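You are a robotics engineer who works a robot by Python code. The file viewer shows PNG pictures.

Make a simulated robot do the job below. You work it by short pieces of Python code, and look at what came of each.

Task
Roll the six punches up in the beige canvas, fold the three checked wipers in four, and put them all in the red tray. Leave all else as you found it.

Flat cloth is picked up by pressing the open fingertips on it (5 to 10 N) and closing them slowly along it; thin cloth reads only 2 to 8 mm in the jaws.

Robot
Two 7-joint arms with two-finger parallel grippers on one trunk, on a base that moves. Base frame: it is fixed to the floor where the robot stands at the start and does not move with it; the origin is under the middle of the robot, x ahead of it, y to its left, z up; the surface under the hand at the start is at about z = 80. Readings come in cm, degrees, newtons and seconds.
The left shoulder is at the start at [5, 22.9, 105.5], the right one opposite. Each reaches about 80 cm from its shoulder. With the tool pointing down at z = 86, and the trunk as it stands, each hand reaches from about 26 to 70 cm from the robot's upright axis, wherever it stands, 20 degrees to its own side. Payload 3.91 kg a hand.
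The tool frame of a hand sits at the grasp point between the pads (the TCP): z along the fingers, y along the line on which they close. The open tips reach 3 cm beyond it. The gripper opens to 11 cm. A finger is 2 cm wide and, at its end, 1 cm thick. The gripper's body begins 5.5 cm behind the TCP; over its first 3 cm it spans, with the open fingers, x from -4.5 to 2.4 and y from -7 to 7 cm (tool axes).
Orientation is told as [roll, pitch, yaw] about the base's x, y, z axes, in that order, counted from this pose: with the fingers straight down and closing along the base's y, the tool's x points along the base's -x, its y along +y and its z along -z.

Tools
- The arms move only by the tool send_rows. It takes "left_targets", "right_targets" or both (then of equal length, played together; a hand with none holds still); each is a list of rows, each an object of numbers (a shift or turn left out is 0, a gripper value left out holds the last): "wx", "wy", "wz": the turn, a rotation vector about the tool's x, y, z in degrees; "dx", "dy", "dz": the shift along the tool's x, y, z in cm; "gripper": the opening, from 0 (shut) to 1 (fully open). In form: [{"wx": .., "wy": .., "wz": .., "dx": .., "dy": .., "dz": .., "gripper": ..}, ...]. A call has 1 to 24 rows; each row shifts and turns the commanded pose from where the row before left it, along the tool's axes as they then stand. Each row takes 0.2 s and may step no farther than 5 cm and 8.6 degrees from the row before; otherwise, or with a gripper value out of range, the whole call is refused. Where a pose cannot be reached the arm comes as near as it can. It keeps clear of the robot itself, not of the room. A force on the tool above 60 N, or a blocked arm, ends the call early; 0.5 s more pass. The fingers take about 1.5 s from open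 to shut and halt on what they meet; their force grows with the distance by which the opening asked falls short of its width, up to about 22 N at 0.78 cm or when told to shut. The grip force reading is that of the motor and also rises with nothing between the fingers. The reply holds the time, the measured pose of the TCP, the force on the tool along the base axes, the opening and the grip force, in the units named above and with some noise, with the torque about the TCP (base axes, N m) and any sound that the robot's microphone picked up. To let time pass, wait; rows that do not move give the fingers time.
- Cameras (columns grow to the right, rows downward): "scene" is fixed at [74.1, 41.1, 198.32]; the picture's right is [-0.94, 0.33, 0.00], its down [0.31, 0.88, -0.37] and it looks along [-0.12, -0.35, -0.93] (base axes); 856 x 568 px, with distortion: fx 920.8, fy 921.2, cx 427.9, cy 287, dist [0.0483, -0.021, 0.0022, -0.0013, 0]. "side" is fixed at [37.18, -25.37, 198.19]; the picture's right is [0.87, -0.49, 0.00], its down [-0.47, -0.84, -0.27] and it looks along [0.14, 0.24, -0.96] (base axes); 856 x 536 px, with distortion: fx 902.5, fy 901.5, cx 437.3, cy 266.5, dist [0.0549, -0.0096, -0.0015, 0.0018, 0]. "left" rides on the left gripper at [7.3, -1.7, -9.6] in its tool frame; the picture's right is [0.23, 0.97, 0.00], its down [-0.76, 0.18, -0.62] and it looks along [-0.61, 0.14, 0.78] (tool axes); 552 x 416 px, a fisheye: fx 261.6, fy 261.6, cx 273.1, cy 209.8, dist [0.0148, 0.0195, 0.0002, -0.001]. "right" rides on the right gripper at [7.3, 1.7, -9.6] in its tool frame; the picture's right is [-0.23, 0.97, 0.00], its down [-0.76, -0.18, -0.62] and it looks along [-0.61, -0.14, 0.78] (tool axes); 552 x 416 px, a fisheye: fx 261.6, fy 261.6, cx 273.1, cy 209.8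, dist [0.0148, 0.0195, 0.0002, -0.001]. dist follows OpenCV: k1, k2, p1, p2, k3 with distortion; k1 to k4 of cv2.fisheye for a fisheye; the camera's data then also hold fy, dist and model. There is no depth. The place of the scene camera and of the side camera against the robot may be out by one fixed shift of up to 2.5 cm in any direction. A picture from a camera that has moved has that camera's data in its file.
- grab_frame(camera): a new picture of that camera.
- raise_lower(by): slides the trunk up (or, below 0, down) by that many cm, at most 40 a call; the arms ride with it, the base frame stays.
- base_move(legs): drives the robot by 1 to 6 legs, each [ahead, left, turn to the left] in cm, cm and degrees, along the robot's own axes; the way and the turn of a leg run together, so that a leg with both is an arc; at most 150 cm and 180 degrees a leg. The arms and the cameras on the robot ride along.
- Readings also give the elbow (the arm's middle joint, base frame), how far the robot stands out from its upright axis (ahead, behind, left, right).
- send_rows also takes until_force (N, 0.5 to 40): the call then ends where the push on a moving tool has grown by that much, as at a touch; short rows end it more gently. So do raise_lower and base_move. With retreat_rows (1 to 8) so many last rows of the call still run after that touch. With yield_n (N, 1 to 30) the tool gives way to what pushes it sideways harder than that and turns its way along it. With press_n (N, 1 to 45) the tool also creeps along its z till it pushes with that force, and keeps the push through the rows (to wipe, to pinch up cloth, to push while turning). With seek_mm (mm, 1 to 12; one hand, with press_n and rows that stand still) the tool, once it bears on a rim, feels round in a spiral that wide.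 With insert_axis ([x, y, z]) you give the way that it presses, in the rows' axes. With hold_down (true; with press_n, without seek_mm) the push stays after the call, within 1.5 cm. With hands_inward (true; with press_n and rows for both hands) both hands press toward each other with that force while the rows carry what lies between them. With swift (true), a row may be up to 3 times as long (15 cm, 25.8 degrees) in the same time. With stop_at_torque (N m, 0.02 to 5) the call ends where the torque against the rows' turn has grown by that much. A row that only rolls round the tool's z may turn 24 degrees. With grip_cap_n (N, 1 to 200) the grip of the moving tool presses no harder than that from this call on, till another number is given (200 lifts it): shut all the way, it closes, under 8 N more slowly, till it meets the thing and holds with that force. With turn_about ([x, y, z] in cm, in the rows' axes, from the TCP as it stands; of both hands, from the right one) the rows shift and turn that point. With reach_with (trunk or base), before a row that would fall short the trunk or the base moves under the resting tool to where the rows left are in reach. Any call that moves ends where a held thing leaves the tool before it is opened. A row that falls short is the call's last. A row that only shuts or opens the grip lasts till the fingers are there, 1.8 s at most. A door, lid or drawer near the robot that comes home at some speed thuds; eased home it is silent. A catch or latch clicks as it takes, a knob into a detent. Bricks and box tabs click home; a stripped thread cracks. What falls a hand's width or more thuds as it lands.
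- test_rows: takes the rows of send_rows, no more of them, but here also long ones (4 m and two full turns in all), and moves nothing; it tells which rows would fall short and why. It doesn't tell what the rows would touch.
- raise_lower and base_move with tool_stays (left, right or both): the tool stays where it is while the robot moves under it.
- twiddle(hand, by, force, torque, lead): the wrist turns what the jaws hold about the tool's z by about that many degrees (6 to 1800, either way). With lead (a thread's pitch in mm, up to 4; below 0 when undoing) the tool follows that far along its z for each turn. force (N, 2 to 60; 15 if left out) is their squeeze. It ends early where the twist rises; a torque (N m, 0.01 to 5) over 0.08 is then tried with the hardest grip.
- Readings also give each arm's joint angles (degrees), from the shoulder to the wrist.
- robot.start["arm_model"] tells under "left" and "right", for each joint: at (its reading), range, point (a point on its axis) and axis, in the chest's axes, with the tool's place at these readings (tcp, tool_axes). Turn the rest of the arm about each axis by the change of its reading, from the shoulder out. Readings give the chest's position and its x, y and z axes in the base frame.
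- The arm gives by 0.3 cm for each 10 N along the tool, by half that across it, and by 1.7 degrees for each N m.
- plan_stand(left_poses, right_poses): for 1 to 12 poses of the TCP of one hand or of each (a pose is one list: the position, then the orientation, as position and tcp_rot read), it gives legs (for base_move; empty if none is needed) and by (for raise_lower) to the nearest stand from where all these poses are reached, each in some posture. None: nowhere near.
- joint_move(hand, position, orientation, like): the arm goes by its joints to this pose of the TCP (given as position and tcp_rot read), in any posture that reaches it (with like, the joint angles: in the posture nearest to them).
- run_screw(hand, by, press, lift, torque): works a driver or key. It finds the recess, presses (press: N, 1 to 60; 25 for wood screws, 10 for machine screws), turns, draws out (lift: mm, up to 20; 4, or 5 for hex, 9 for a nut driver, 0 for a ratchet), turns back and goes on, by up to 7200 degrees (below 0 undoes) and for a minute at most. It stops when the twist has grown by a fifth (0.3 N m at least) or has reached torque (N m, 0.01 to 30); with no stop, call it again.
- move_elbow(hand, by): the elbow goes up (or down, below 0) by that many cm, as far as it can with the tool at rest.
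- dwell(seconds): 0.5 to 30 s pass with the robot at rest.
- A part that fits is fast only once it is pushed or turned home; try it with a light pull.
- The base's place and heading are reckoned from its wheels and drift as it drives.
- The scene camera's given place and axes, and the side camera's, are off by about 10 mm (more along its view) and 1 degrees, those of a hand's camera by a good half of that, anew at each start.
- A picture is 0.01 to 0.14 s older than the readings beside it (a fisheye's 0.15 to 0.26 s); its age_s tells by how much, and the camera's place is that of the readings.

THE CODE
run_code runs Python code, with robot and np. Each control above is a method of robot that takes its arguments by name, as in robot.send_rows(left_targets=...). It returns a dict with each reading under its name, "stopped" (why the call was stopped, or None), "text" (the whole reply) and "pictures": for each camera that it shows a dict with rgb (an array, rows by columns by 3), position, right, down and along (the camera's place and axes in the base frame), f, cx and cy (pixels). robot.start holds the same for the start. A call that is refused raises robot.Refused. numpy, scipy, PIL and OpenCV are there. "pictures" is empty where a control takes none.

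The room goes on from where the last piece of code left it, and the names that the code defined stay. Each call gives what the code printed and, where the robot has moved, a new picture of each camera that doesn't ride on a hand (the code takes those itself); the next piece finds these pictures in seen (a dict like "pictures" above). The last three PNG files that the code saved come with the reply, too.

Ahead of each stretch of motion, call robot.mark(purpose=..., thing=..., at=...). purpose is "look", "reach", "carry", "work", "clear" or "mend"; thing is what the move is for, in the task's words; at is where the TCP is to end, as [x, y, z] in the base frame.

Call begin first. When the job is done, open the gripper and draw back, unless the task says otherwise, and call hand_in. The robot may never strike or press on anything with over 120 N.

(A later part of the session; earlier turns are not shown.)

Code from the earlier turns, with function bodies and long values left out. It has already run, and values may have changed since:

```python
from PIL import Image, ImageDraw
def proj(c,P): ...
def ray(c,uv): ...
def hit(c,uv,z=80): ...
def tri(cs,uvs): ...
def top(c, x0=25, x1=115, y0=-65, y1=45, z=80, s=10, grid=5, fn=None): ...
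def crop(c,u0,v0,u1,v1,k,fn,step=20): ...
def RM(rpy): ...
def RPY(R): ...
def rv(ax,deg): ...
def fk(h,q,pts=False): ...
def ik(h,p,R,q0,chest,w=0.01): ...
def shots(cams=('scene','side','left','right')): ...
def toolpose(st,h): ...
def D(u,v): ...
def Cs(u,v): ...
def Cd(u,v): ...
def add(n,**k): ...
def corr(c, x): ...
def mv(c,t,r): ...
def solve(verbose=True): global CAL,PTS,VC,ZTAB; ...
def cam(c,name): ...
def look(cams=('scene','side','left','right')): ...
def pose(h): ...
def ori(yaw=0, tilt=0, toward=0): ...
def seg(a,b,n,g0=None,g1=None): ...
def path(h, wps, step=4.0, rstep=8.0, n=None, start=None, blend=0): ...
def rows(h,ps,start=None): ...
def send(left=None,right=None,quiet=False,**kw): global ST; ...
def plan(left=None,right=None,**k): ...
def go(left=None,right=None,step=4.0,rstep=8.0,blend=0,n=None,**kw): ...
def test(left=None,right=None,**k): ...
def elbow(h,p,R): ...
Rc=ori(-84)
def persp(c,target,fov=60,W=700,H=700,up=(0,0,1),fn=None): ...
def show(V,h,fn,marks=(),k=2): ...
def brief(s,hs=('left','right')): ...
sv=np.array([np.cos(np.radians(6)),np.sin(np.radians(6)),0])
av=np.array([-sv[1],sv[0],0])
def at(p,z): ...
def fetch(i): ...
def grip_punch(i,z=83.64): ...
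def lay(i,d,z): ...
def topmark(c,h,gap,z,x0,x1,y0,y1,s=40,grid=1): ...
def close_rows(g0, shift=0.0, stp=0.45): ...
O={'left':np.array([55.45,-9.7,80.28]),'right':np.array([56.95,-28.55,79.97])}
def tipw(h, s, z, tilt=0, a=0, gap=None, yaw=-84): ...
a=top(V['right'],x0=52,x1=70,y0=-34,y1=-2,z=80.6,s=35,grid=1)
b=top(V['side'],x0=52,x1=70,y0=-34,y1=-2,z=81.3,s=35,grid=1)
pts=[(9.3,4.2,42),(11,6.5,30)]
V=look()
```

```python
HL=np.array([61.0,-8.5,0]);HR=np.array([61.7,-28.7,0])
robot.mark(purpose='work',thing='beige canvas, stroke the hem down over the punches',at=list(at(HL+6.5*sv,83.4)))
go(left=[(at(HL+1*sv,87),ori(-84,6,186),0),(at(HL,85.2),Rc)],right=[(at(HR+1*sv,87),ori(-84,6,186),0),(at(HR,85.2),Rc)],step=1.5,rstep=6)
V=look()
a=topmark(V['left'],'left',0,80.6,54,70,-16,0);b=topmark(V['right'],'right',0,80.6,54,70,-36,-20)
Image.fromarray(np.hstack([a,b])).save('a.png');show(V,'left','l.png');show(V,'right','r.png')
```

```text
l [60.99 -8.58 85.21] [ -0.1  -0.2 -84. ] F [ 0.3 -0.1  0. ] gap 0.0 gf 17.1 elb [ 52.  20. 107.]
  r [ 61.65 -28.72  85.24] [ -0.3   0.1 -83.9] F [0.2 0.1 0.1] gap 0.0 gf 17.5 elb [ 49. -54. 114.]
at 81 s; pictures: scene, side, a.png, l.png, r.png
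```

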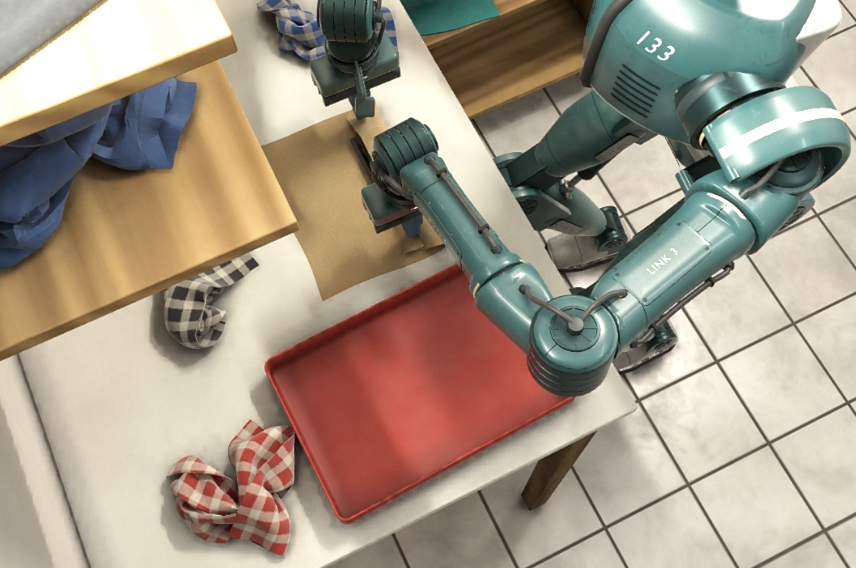

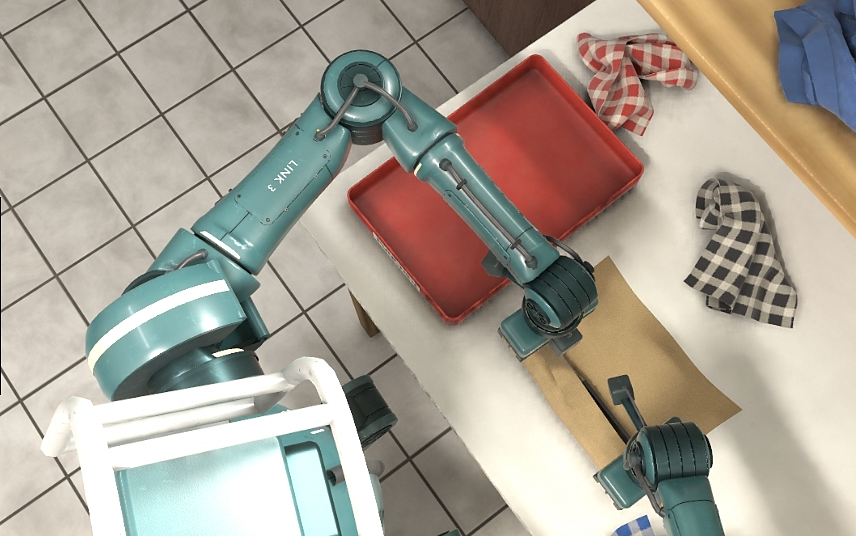

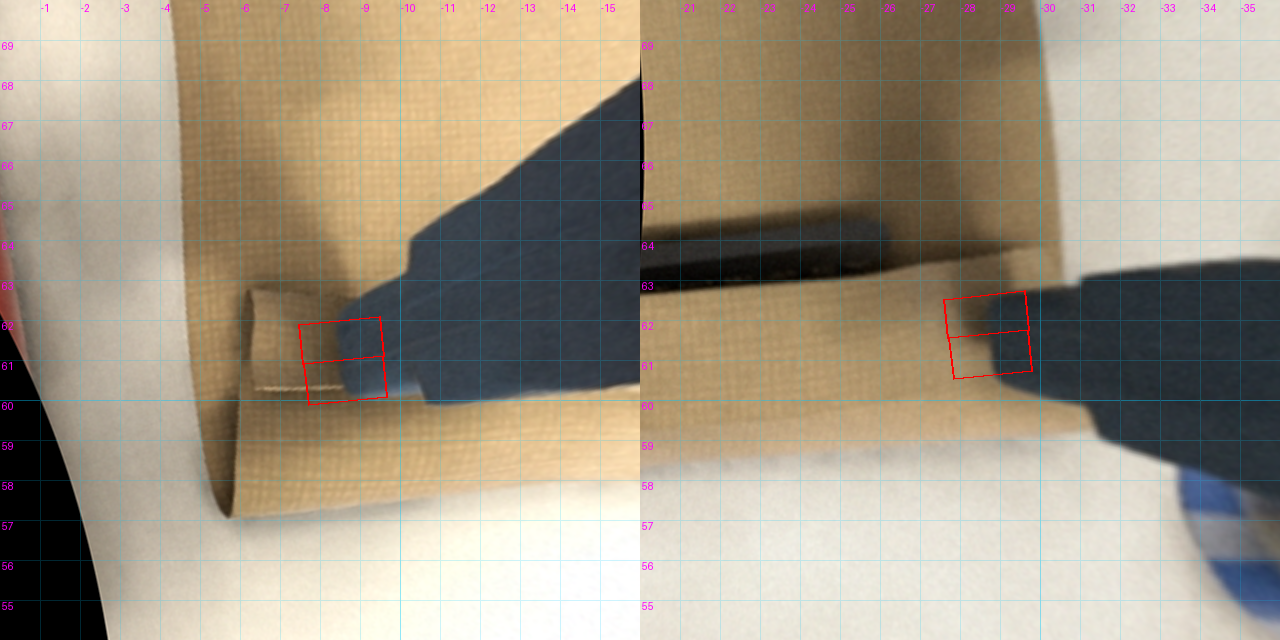

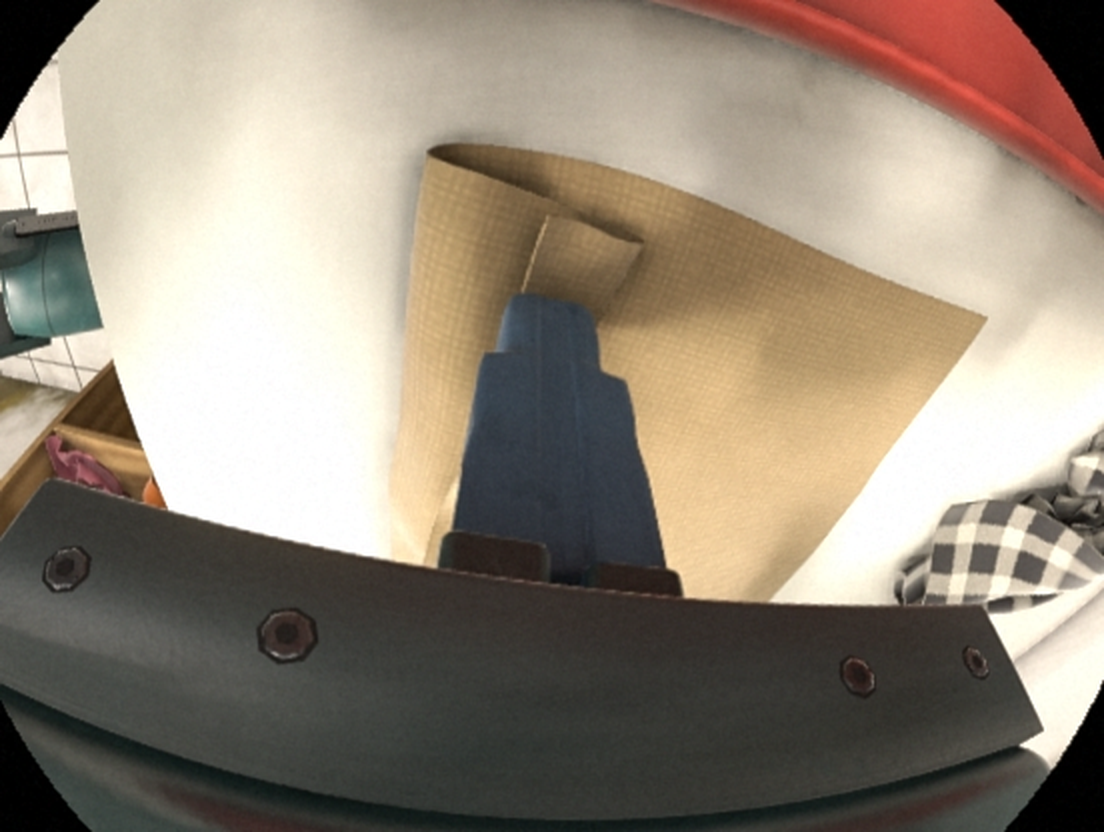

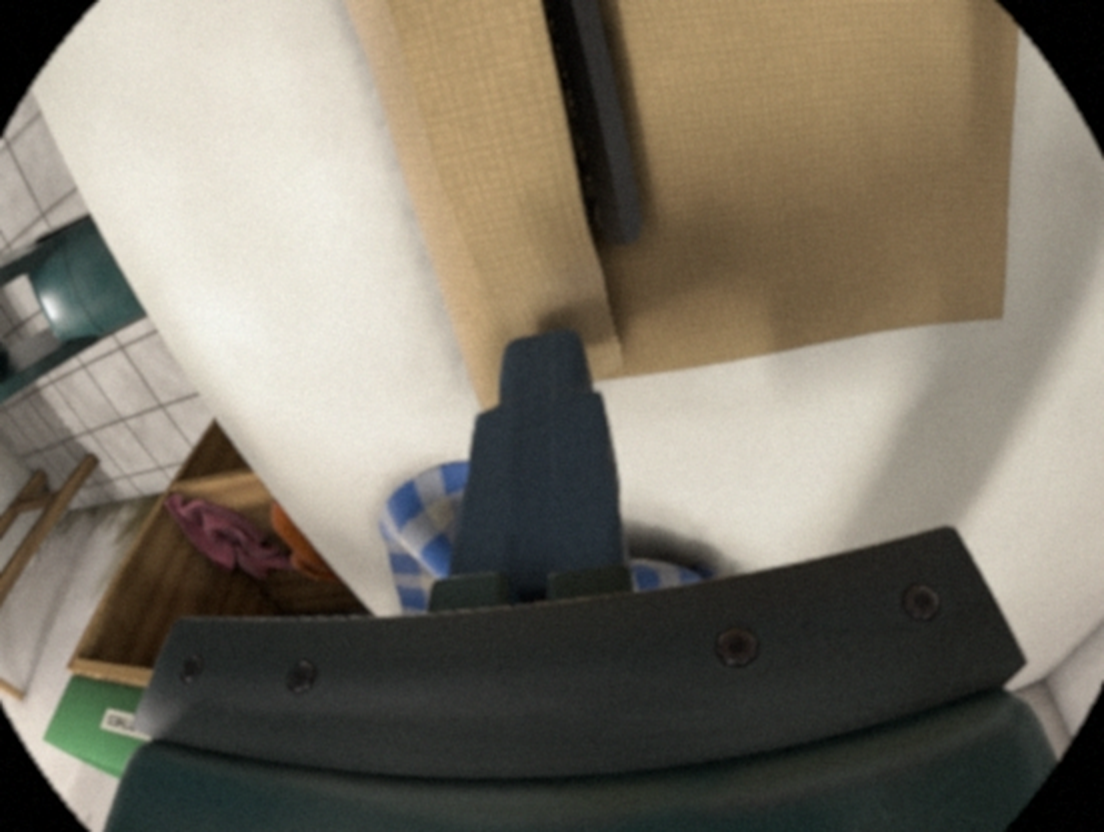

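```python
pl,_=pose('left');pr,_=pose('right')
go(left=[(at(pl,83.6),Rc)],right=[(at(pr+0.1*sv,83.3),Rc)],step=0.6,until_force=3)
r=[{}]*2+[{'dy':0.5}]*7
send(left=r,right=r,press_n=2)
V=look();show(V,'left','l.png');show(V,'right','r.png')
```

```text
l [60.99 -8.55 83.6 ] [ -0.2  -0.2 -84. ] F [ 0.1 -0.2  0.2] gap 0.0 gf 17.4 elb [ 53.  20. 107.]
  r [ 61.8  -28.73  83.34] [  0.2  -0.2 -83.9] F [0.4 0.3 0.1] gap 0.0 gf 17.1 elb [ 49. -54. 113.]
  l [64.4  -8.22 83.44] [ -0.3  -0.2 -84. ] F [-1.1 -0.8  2.4] gap 0.0 gf 17.4 elb [ 53.  19. 107.]
  r [ 65.18 -28.3   82.97] [  0.1  -0.1 -83.9] F [-1.  -0.2  2.2] gap 0.0 gf 17.2 elb [ 50. -52. 112.]
at 85 s; pictures: scene, side, l.png, r.png
```

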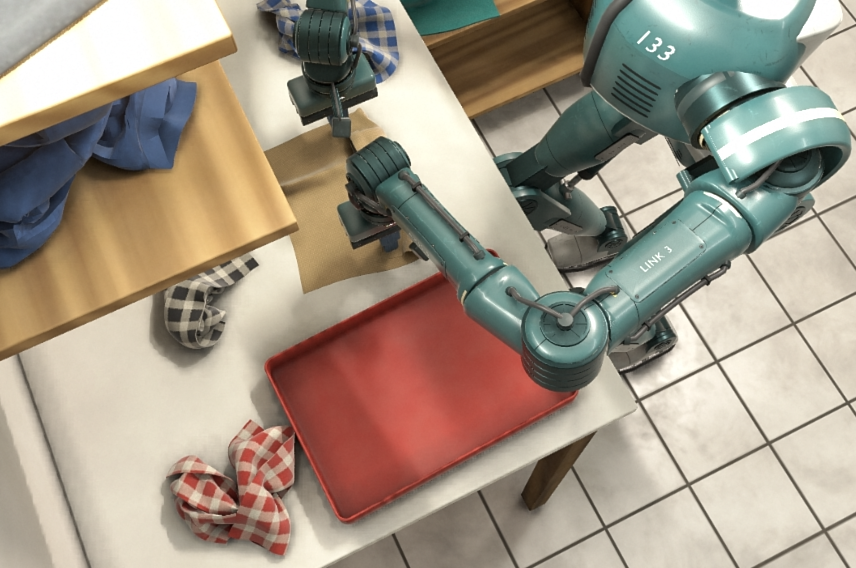

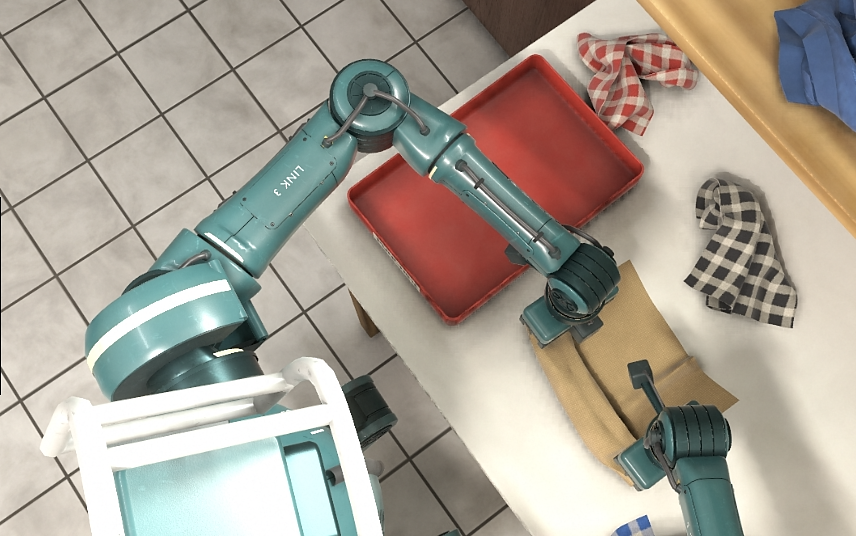

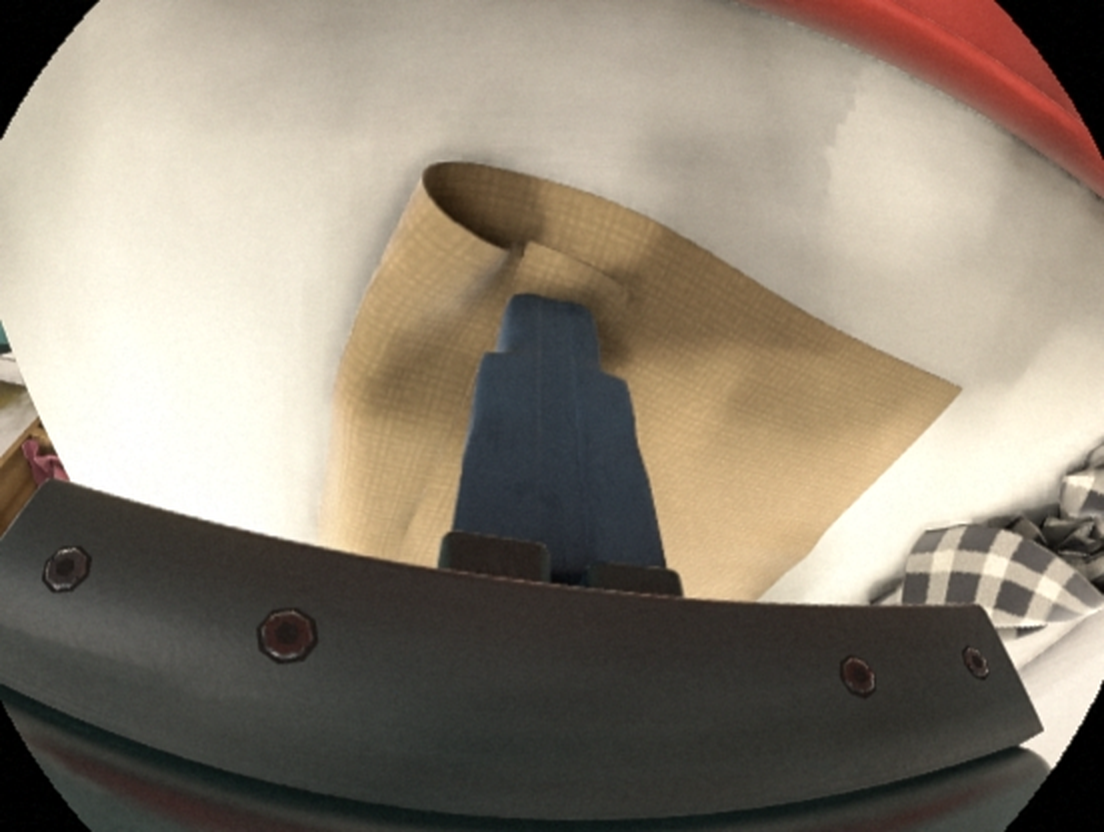

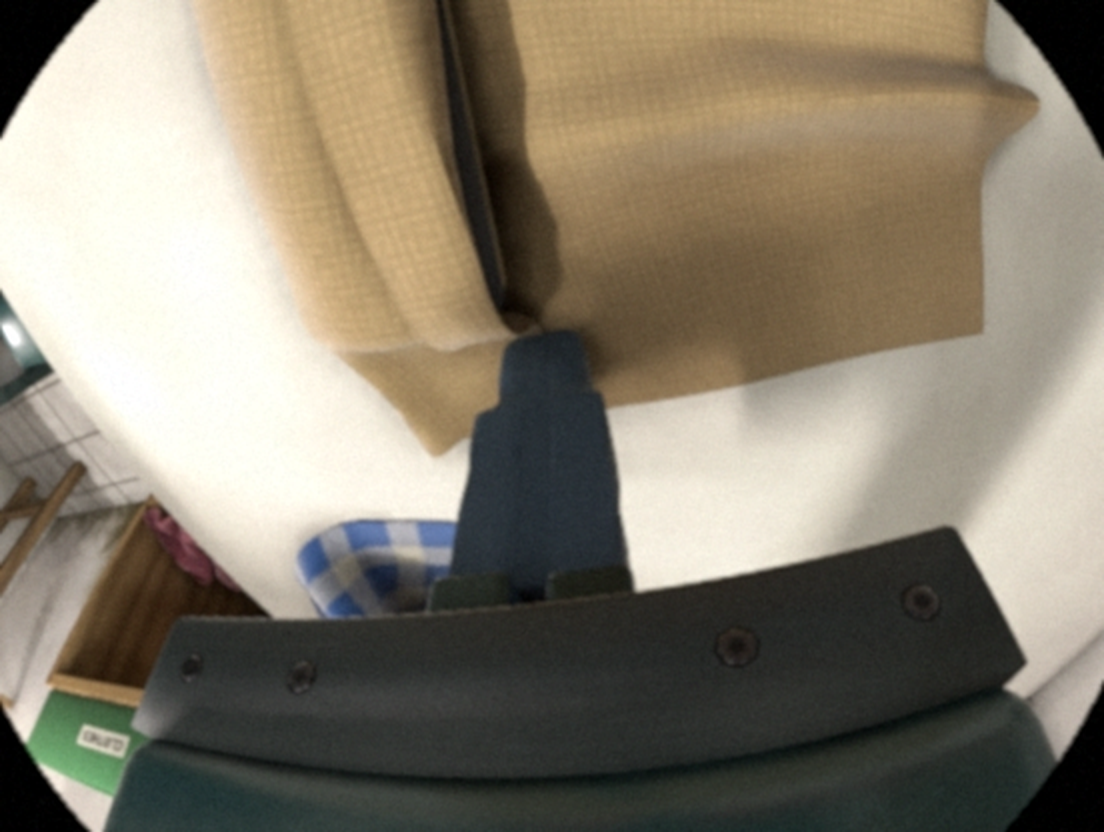

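```python
robot.mark(purpose='mend',thing='beige canvas, ends drawn back flat',at=list(pose('left')[0]-3*sv))
r=[{'dy':-0.6}]*5
send(left=r,right=r,press_n=2)
pl,_=pose('left');pr,_=pose('right')
go(left=[(at(pl,87.3),Rc)],right=[(at(pr,87.3),Rc)],step=2)
V=look();show(V,'left','l.png');show(V,'right','r.png')
top(V['side'],x0=52,x1=82,y0=-36,y1=0,z=81.0,s=30,grid=2,fn='a.png');
```

```text
l [61.48 -8.5  83.43] [ -0.1  -0.2 -84. ] F [ 1.1 -0.5  2.6] gap 0.0 gf 16.5 elb [ 53.  20. 107.]
  r [ 62.34 -28.63  82.99] [  0.3  -0.1 -83.9] F [1.5 1.2 2.9] gap 0.0 gf 17.2 elb [ 50. -54. 112.]
  l [61.5  -8.51 87.26] [  0.    0.2 -84. ] F [ 0.4 -0.2 -0.3] gap 0.0 gf 17.3 elb [ 52.  20. 108.]
  r [ 62.3  -28.69  87.28] [ -0.2   0.1 -83.9] F [ 0.2  0.3 -0.1] gap 0.0 gf 17.6 elb [ 49. -54. 114.]
at 87 s; pictures: scene, side, l.png, r.png, a.png
```

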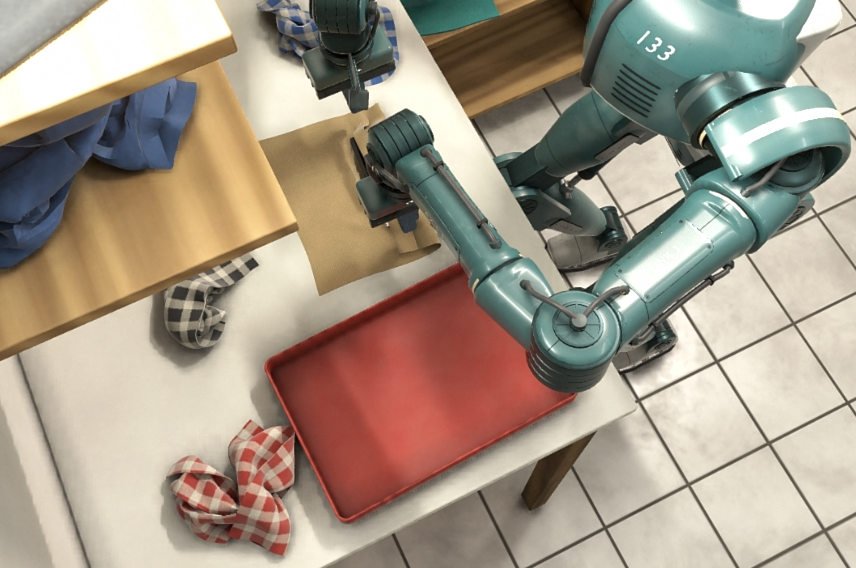

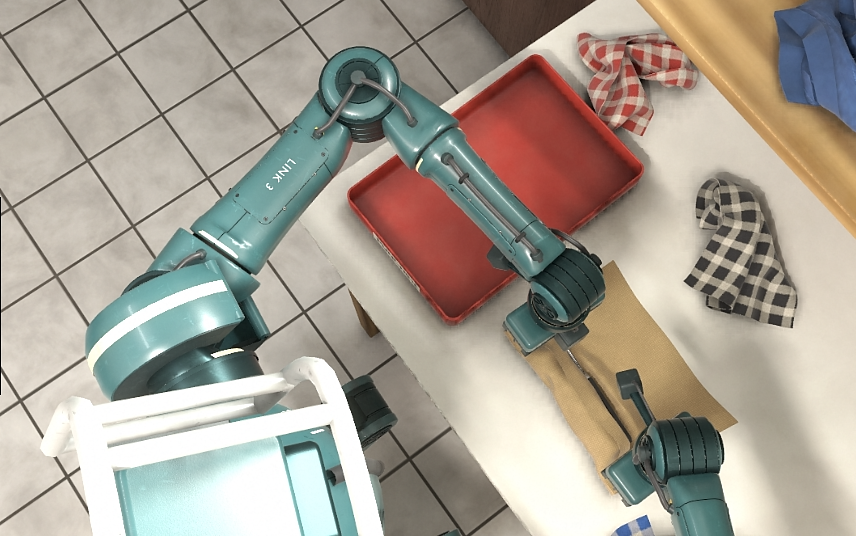

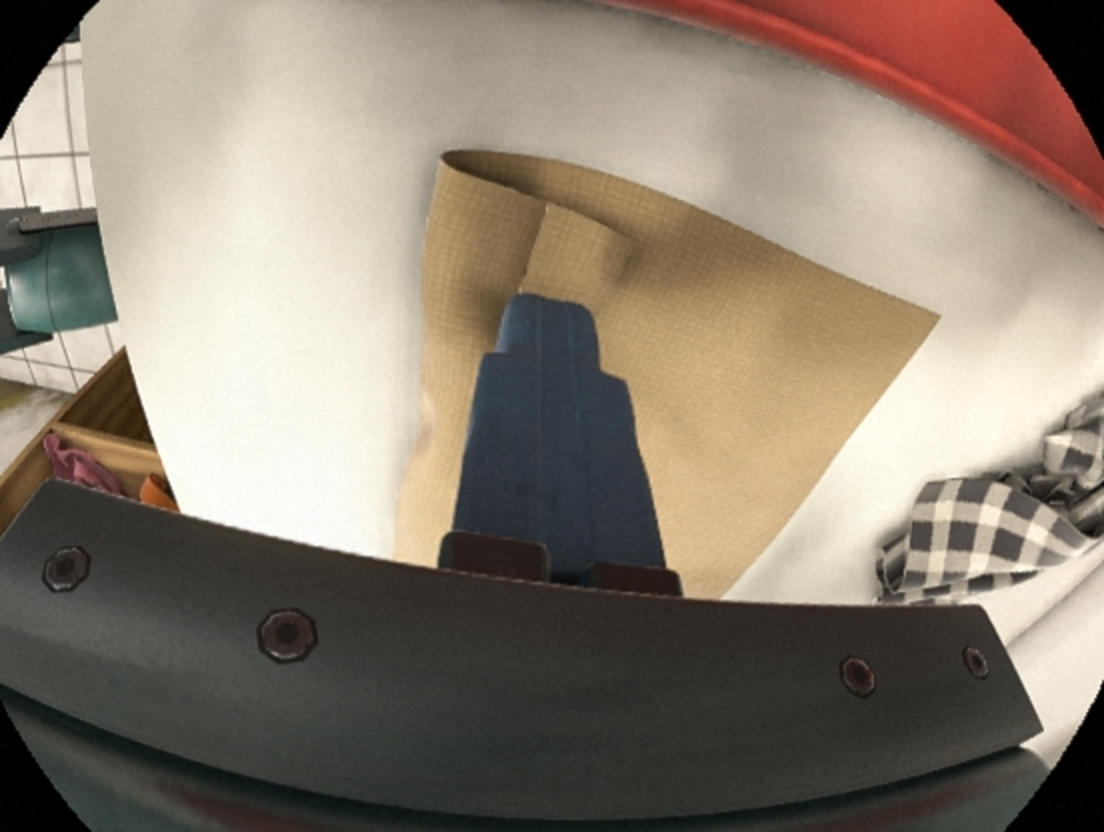

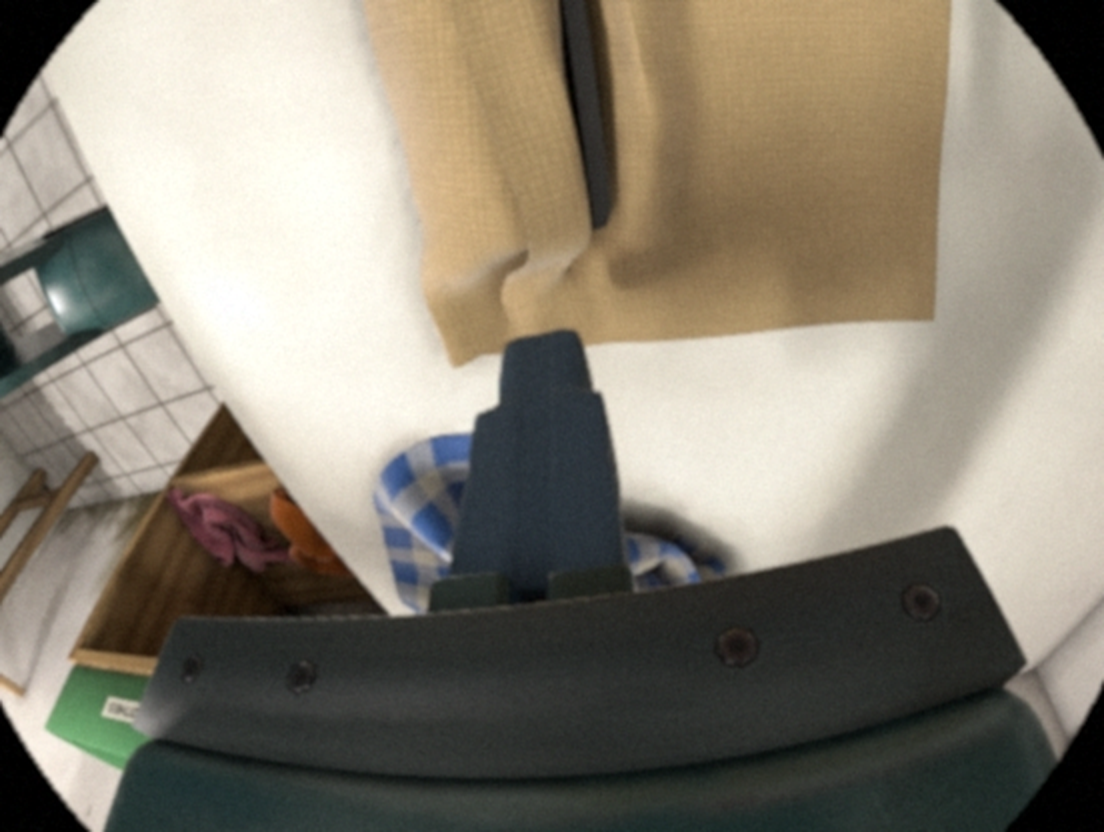

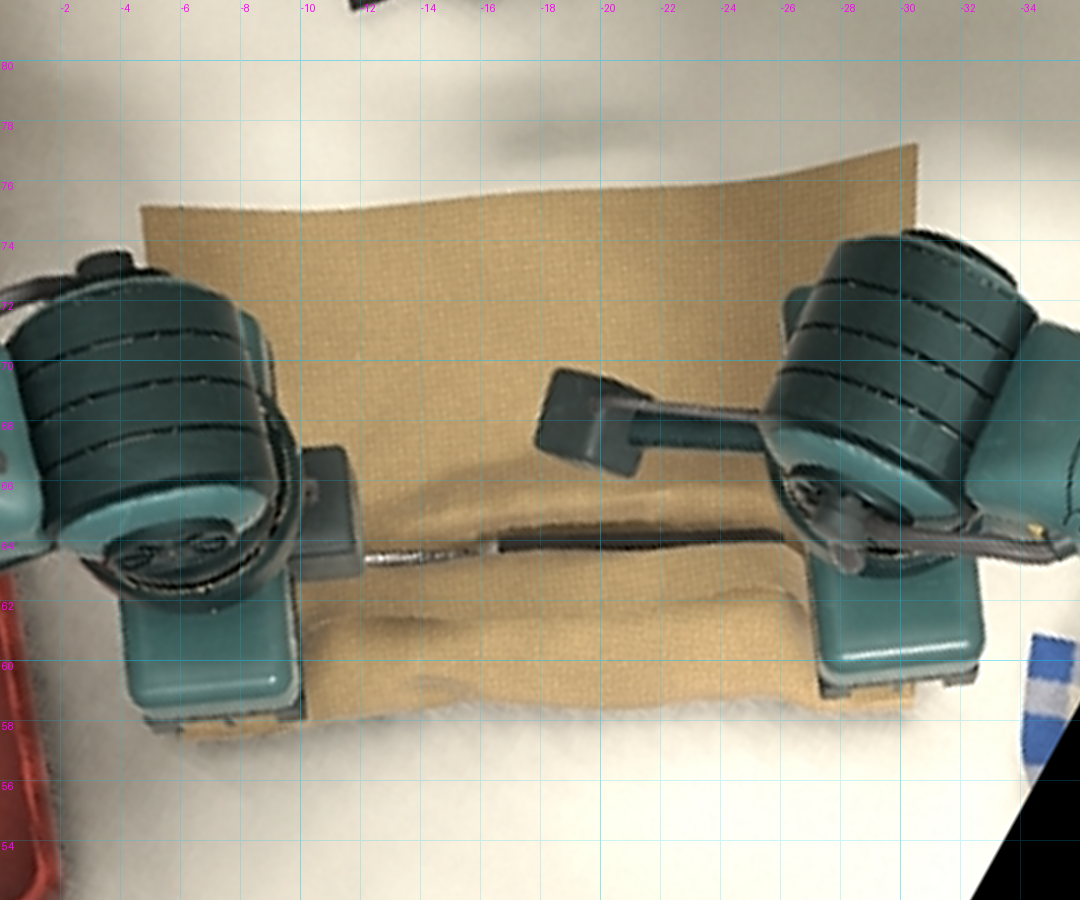

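```python
def tp(h,s,z,tilt,a,gap=None): return tipw(h,s,z,tilt,a,gap,yaw=6)
CFL=hit(V['side'],proj(V['side'],[[75.15,-4.7,81]]),79.6)[0];CFR=hit(V['side'],proj(V['side'],[[77.2,-30.55,81]]),79.6)[0];print(CFL,CFR)
for h,c in(('left',CFL),('right',CFR)): print(h,((c+[.3,0,0]-O[h])@sv).round(2),((c+[.3,0,0]-O[h])@av).round(2))
aL,aR=0.4,-1.3
for t0 in (10,15,20):
    print(t0,elbow('left',*tp('left',20,0,t0,aL)[:2]),elbow('right',*tp('right',20,0,t0,aR)[:2]))
for t1 in (-30,-40,-50):
    print(t1,elbow('left',*tp('left',-4,3,t1,aL-1.5)[:2]),elbow('right',*tp('right',-4,3,t1,aR+1.5)[:2]))
def longtest(left=None,right=None):
    a={}
    for h,w in(('left',left),('right',right)):
        if w is not None: a[h+'_targets']=rows(h,[(np.array(x[0],float),x[1],None) for x in w])
    print(robot.test_rows(**a)['text'])
P=[(20,3,12),(20,0,12),(13.5,8.5,0),(6.8,13.3,-10),(-0.5,10.6,-25),(-4,3.3,-35),(-4,3.3,-45)]
longtest(left=[tp('left',*p,aL-1.5) for p in P],right=[tp('right',*p,aR+1.5) for p in P])
```

```text
[75.61 -4.47 79.6 ] [ 77.69 -30.63  79.6 ]
left 20.9 3.06
right 20.7 -4.27
10 (array([ 89.,   9., -97.,  49., 102., -91.,  46.]), np.float64(0.0), array([ 55.,  11., 105.])) (array([  92.,   11., -106.,   46.,  -73.,   89., -153.]), np.float64(0.1), array([ 55., -42., 106.]))
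15 (array([ 88.,   4., -96.,  38., 103., -96.,  40.]), np.float64(0.0), array([ 55.,   8., 104.])) (array([  90.,    6., -106.,   34.,  -71.,   96., -159.]), np.float64(0.1), array([ 55., -39., 105.]))
20 (array([  86.,   -3.,  -94.,   23.,  103., -102.,   32.]), np.float64(0.1), array([ 55.,   5., 103.])) (array([  88.,   -2., -107.,   16.,  -70.,  102., -168.]), np.float64(0.5), array([ 55., -34., 104.]))
-30 (array([  75.,   15.,  -87.,  136.,   53., -115.,  117.]), np.float64(0.0), array([53., 14., 98.])) (array([ 119.,   36., -128.,  144., -122.,   67.,  -71.]), np.float64(2.2), array([ 47., -55., 117.]))
-40 (array([  83.,   11.,  -99.,  138.,   47., -115.,  128.]), np.float64(0.0), array([ 55.,  12., 102.])) (array([ 117.,   29., -132.,  144., -136.,   72.,  -58.]), np.float64(4.4), array([ 50., -51., 117.]))
-50 (array([  93.,    2., -111.,  139.,   46., -115.,  142.]), np.float64(0.1), array([ 55.,   8., 106.])) (array([ 112.,   16., -140.,  144., -152.,   84.,  -40.]), np.float64(5.8), array([ 53., -45., 115.]))
right hand would fall short: row 6, 7 (row 6: joint 4 at its end (1 is at the shoulder); short by 5.9 cm and 7.0 degrees; the last pose is in reach with the trunk moved by 15.0 cm; with reach_with the robot looks for a place from which the rows are in reach)
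at 87 s; pictures: scene, side
```

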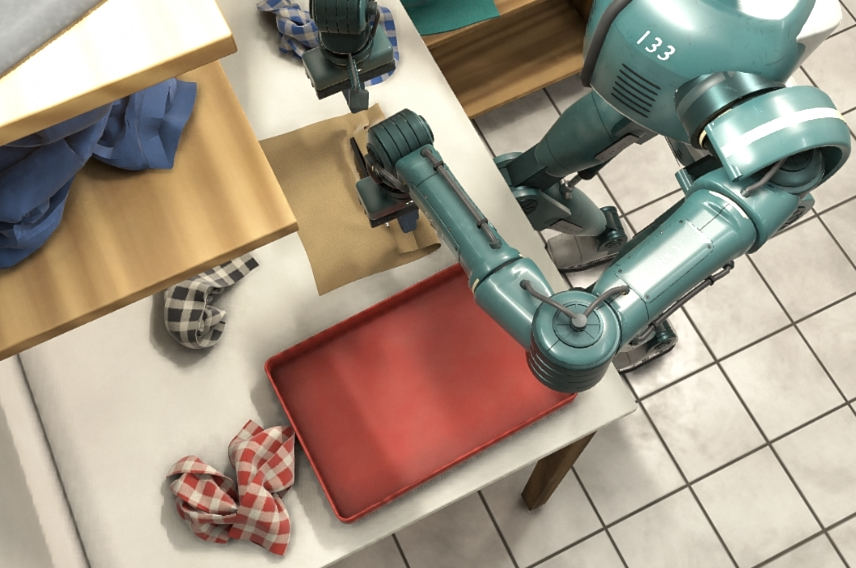

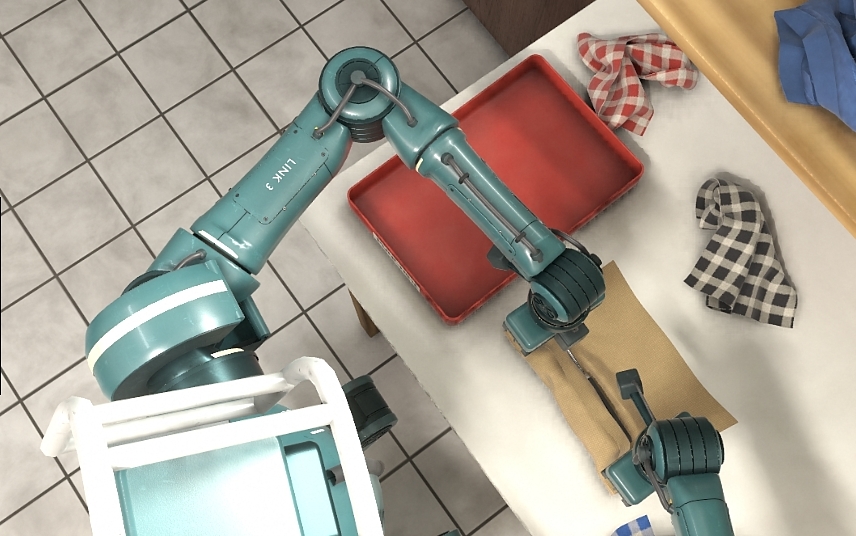

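```python
def dirv(deg): return np.array([np.cos(np.radians(deg)),np.sin(np.radians(deg)),0])
gL=CFL+[.3,0,0]+2.0*dirv(227);gR=CFR+[.3,0,0]+2.0*dirv(143)
RL=ori(-133);RR=ori(-37)
robot.mark(purpose='reach',thing='far corners of the beige canvas',at=list(at(gL,83.3)))
go(left=[(at(gL-5*sv,87.5),ori(-115),2.6),(at(gL,84.7),RL)],right=[(at(gR-5*sv,87.5),ori(-55),2.6),(at(gR,84.4),RR)],step=3,blend=0.5)
V=look()
a=topmark(V['left'],'left',2.6,80.2,68,82,-13,1,s=45);b=topmark(V['right'],'right',2.6,79.9,69,83,-36,-22,s=45)
Image.fromarray(np.hstack([a,b])).save('a.png')
top(V['side'],x0=52,x1=82,y0=-36,y1=0,z=81.0,s=30,grid=2,fn='b.png');show(V,'right','r.png')
```

```text
l [74.54 -5.92 84.69] [   0.2   -0.1 -132.9] F [ 0.  -0.2  0.1] gap 2.59 gf 0.1 elb [ 54.  16. 106.]
  r [ 76.37 -29.44  84.37] [  0.1   0.  -36.9] F [ 0.   0.6 -0.1] gap 2.59 gf 0.1 elb [ 53. -48. 109.]
at 89 s; pictures: scene, side, a.png, b.png, r.png
```

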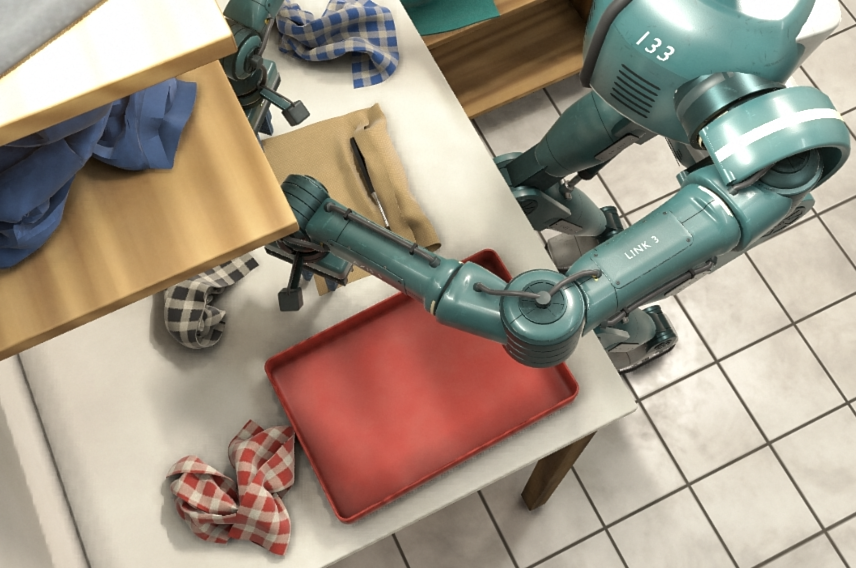

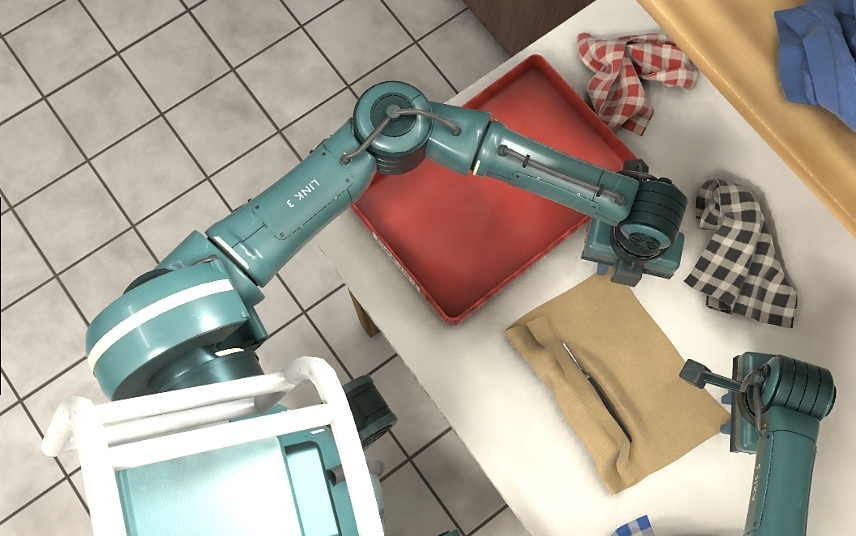

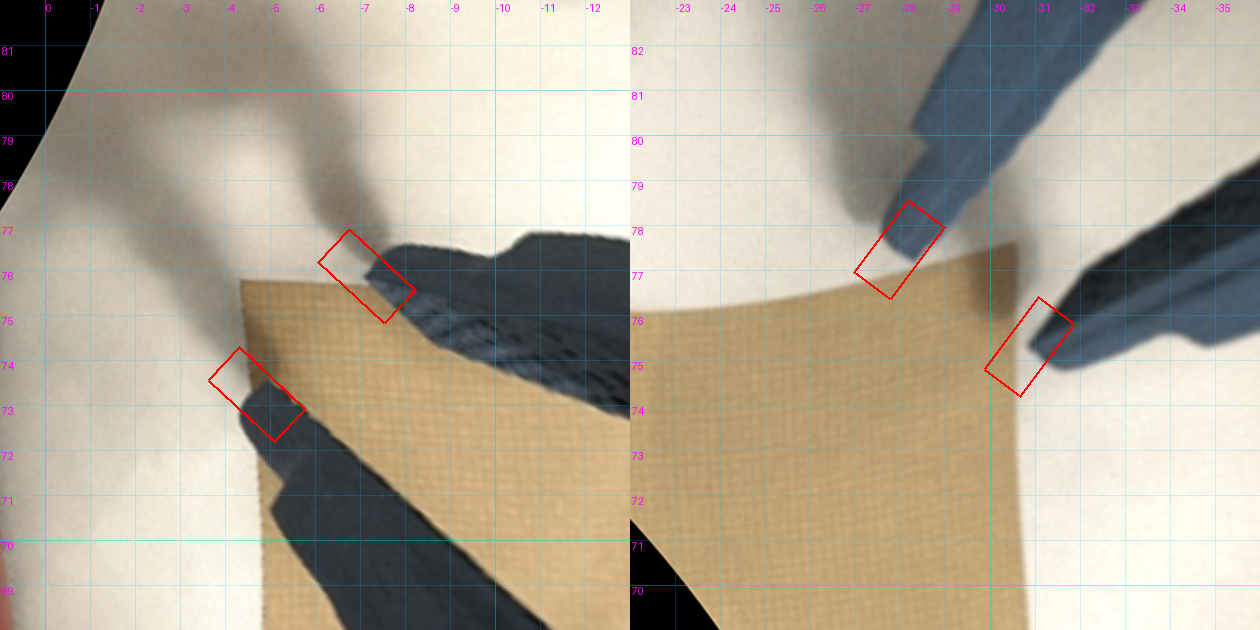

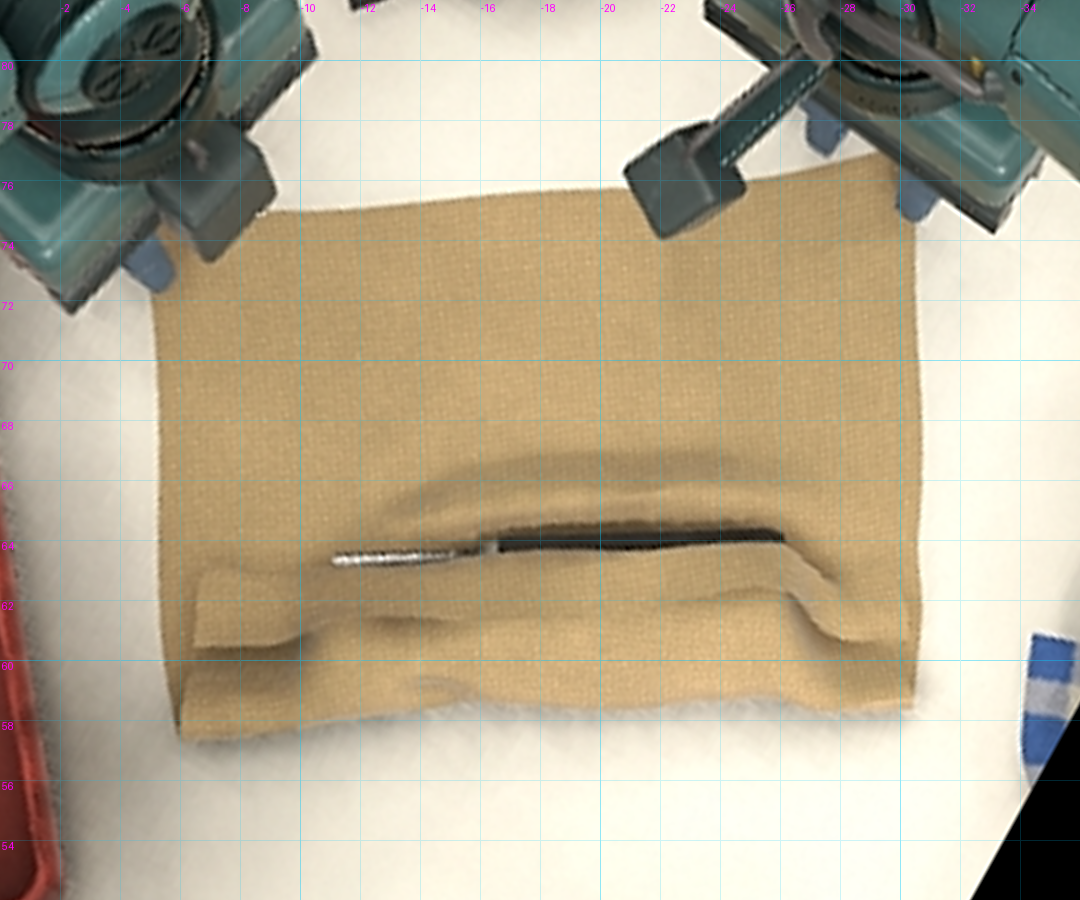

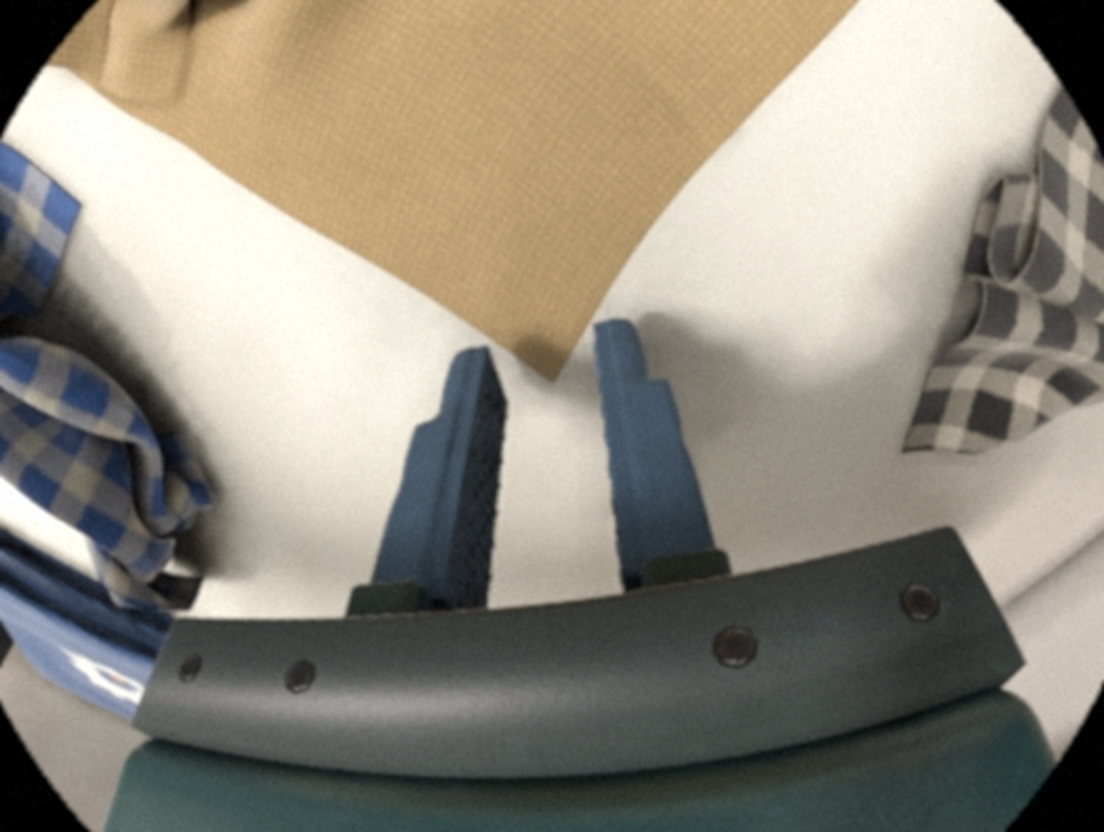

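```python
ZC={'left':83.25,'right':82.95}
def pinch(spec,force=6,zc=None,stp=0.45):
    # spec: hand -> (xy of TCP, R, gap, shift vector in the base frame while closing)
    w={h:[(at(s[0],(zc or ZC)[h]+0.25),s[1])] for h,s in spec.items()}
    go(**w,step=0.7,until_force=5,quiet=True)
    send(**{h:[{}]*2 for h in spec},press_n=force)
    rs={}
    for h,(p,R,g0,sh) in spec.items():
        d=R.T@np.array(sh,float);gs=list(np.arange(g0-stp,1.25,-stp));r=[];g=g0;tot=g0-0.25
        for x in gs: r.append({'gripper':float(x/11),'dx':float(d[0]*(g-x)/tot),'dy':float(d[1]*(g-x)/tot)});g=x
        e={'dx':float(d[0]*(g-.25)/tot/2),'dy':float(d[1]*(g-.25)/tot/2)}
        rs[h]=r+[dict(e,gripper=0.0),e,{},{}]
    send(**rs,press_n=force)
pl,_=pose('left');pr,_=pose('right')
robot.mark(purpose='work',thing='beige canvas, pinch its far corners',at=list(at(pl,83.2)))
pinch({'left':(pl+[-.45,-.2,0],RL,2.6,-0.8*av),'right':(pr+[-.7,.45,0],RR,2.6,0.8*av)})
V=look();show(V,'left','l.png');show(V,'right','r.png')
```

```text
l [74.07 -6.17 83.38] [  -0.1   -0.1 -133.3] F [-0.6  0.6  6.1] gap 2.59 gf 0.1 elb [ 54.  16. 105.]
  r [ 75.61 -29.02  82.79] [  0.1  -0.2 -37.1] F [-0.1  0.2  0.6] gap 2.59 gf 0.0 elb [ 53. -48. 109.]
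  l [74.18 -6.9  83.4 ] [  -0.2    0.2 -133.3] F [-1.2  1.   7.3] gap 0.0 gf 16.1 elb [ 54.  15. 105.]
  r [ 75.64 -28.26  82.79] [  0.2   0.  -37.3] F [ 0.5 -0.9  4.4] gap 0.18 gf 18.3 elb [ 53. -47. 109.]
at 93 s; pictures: scene, side, l.png, r.png
```

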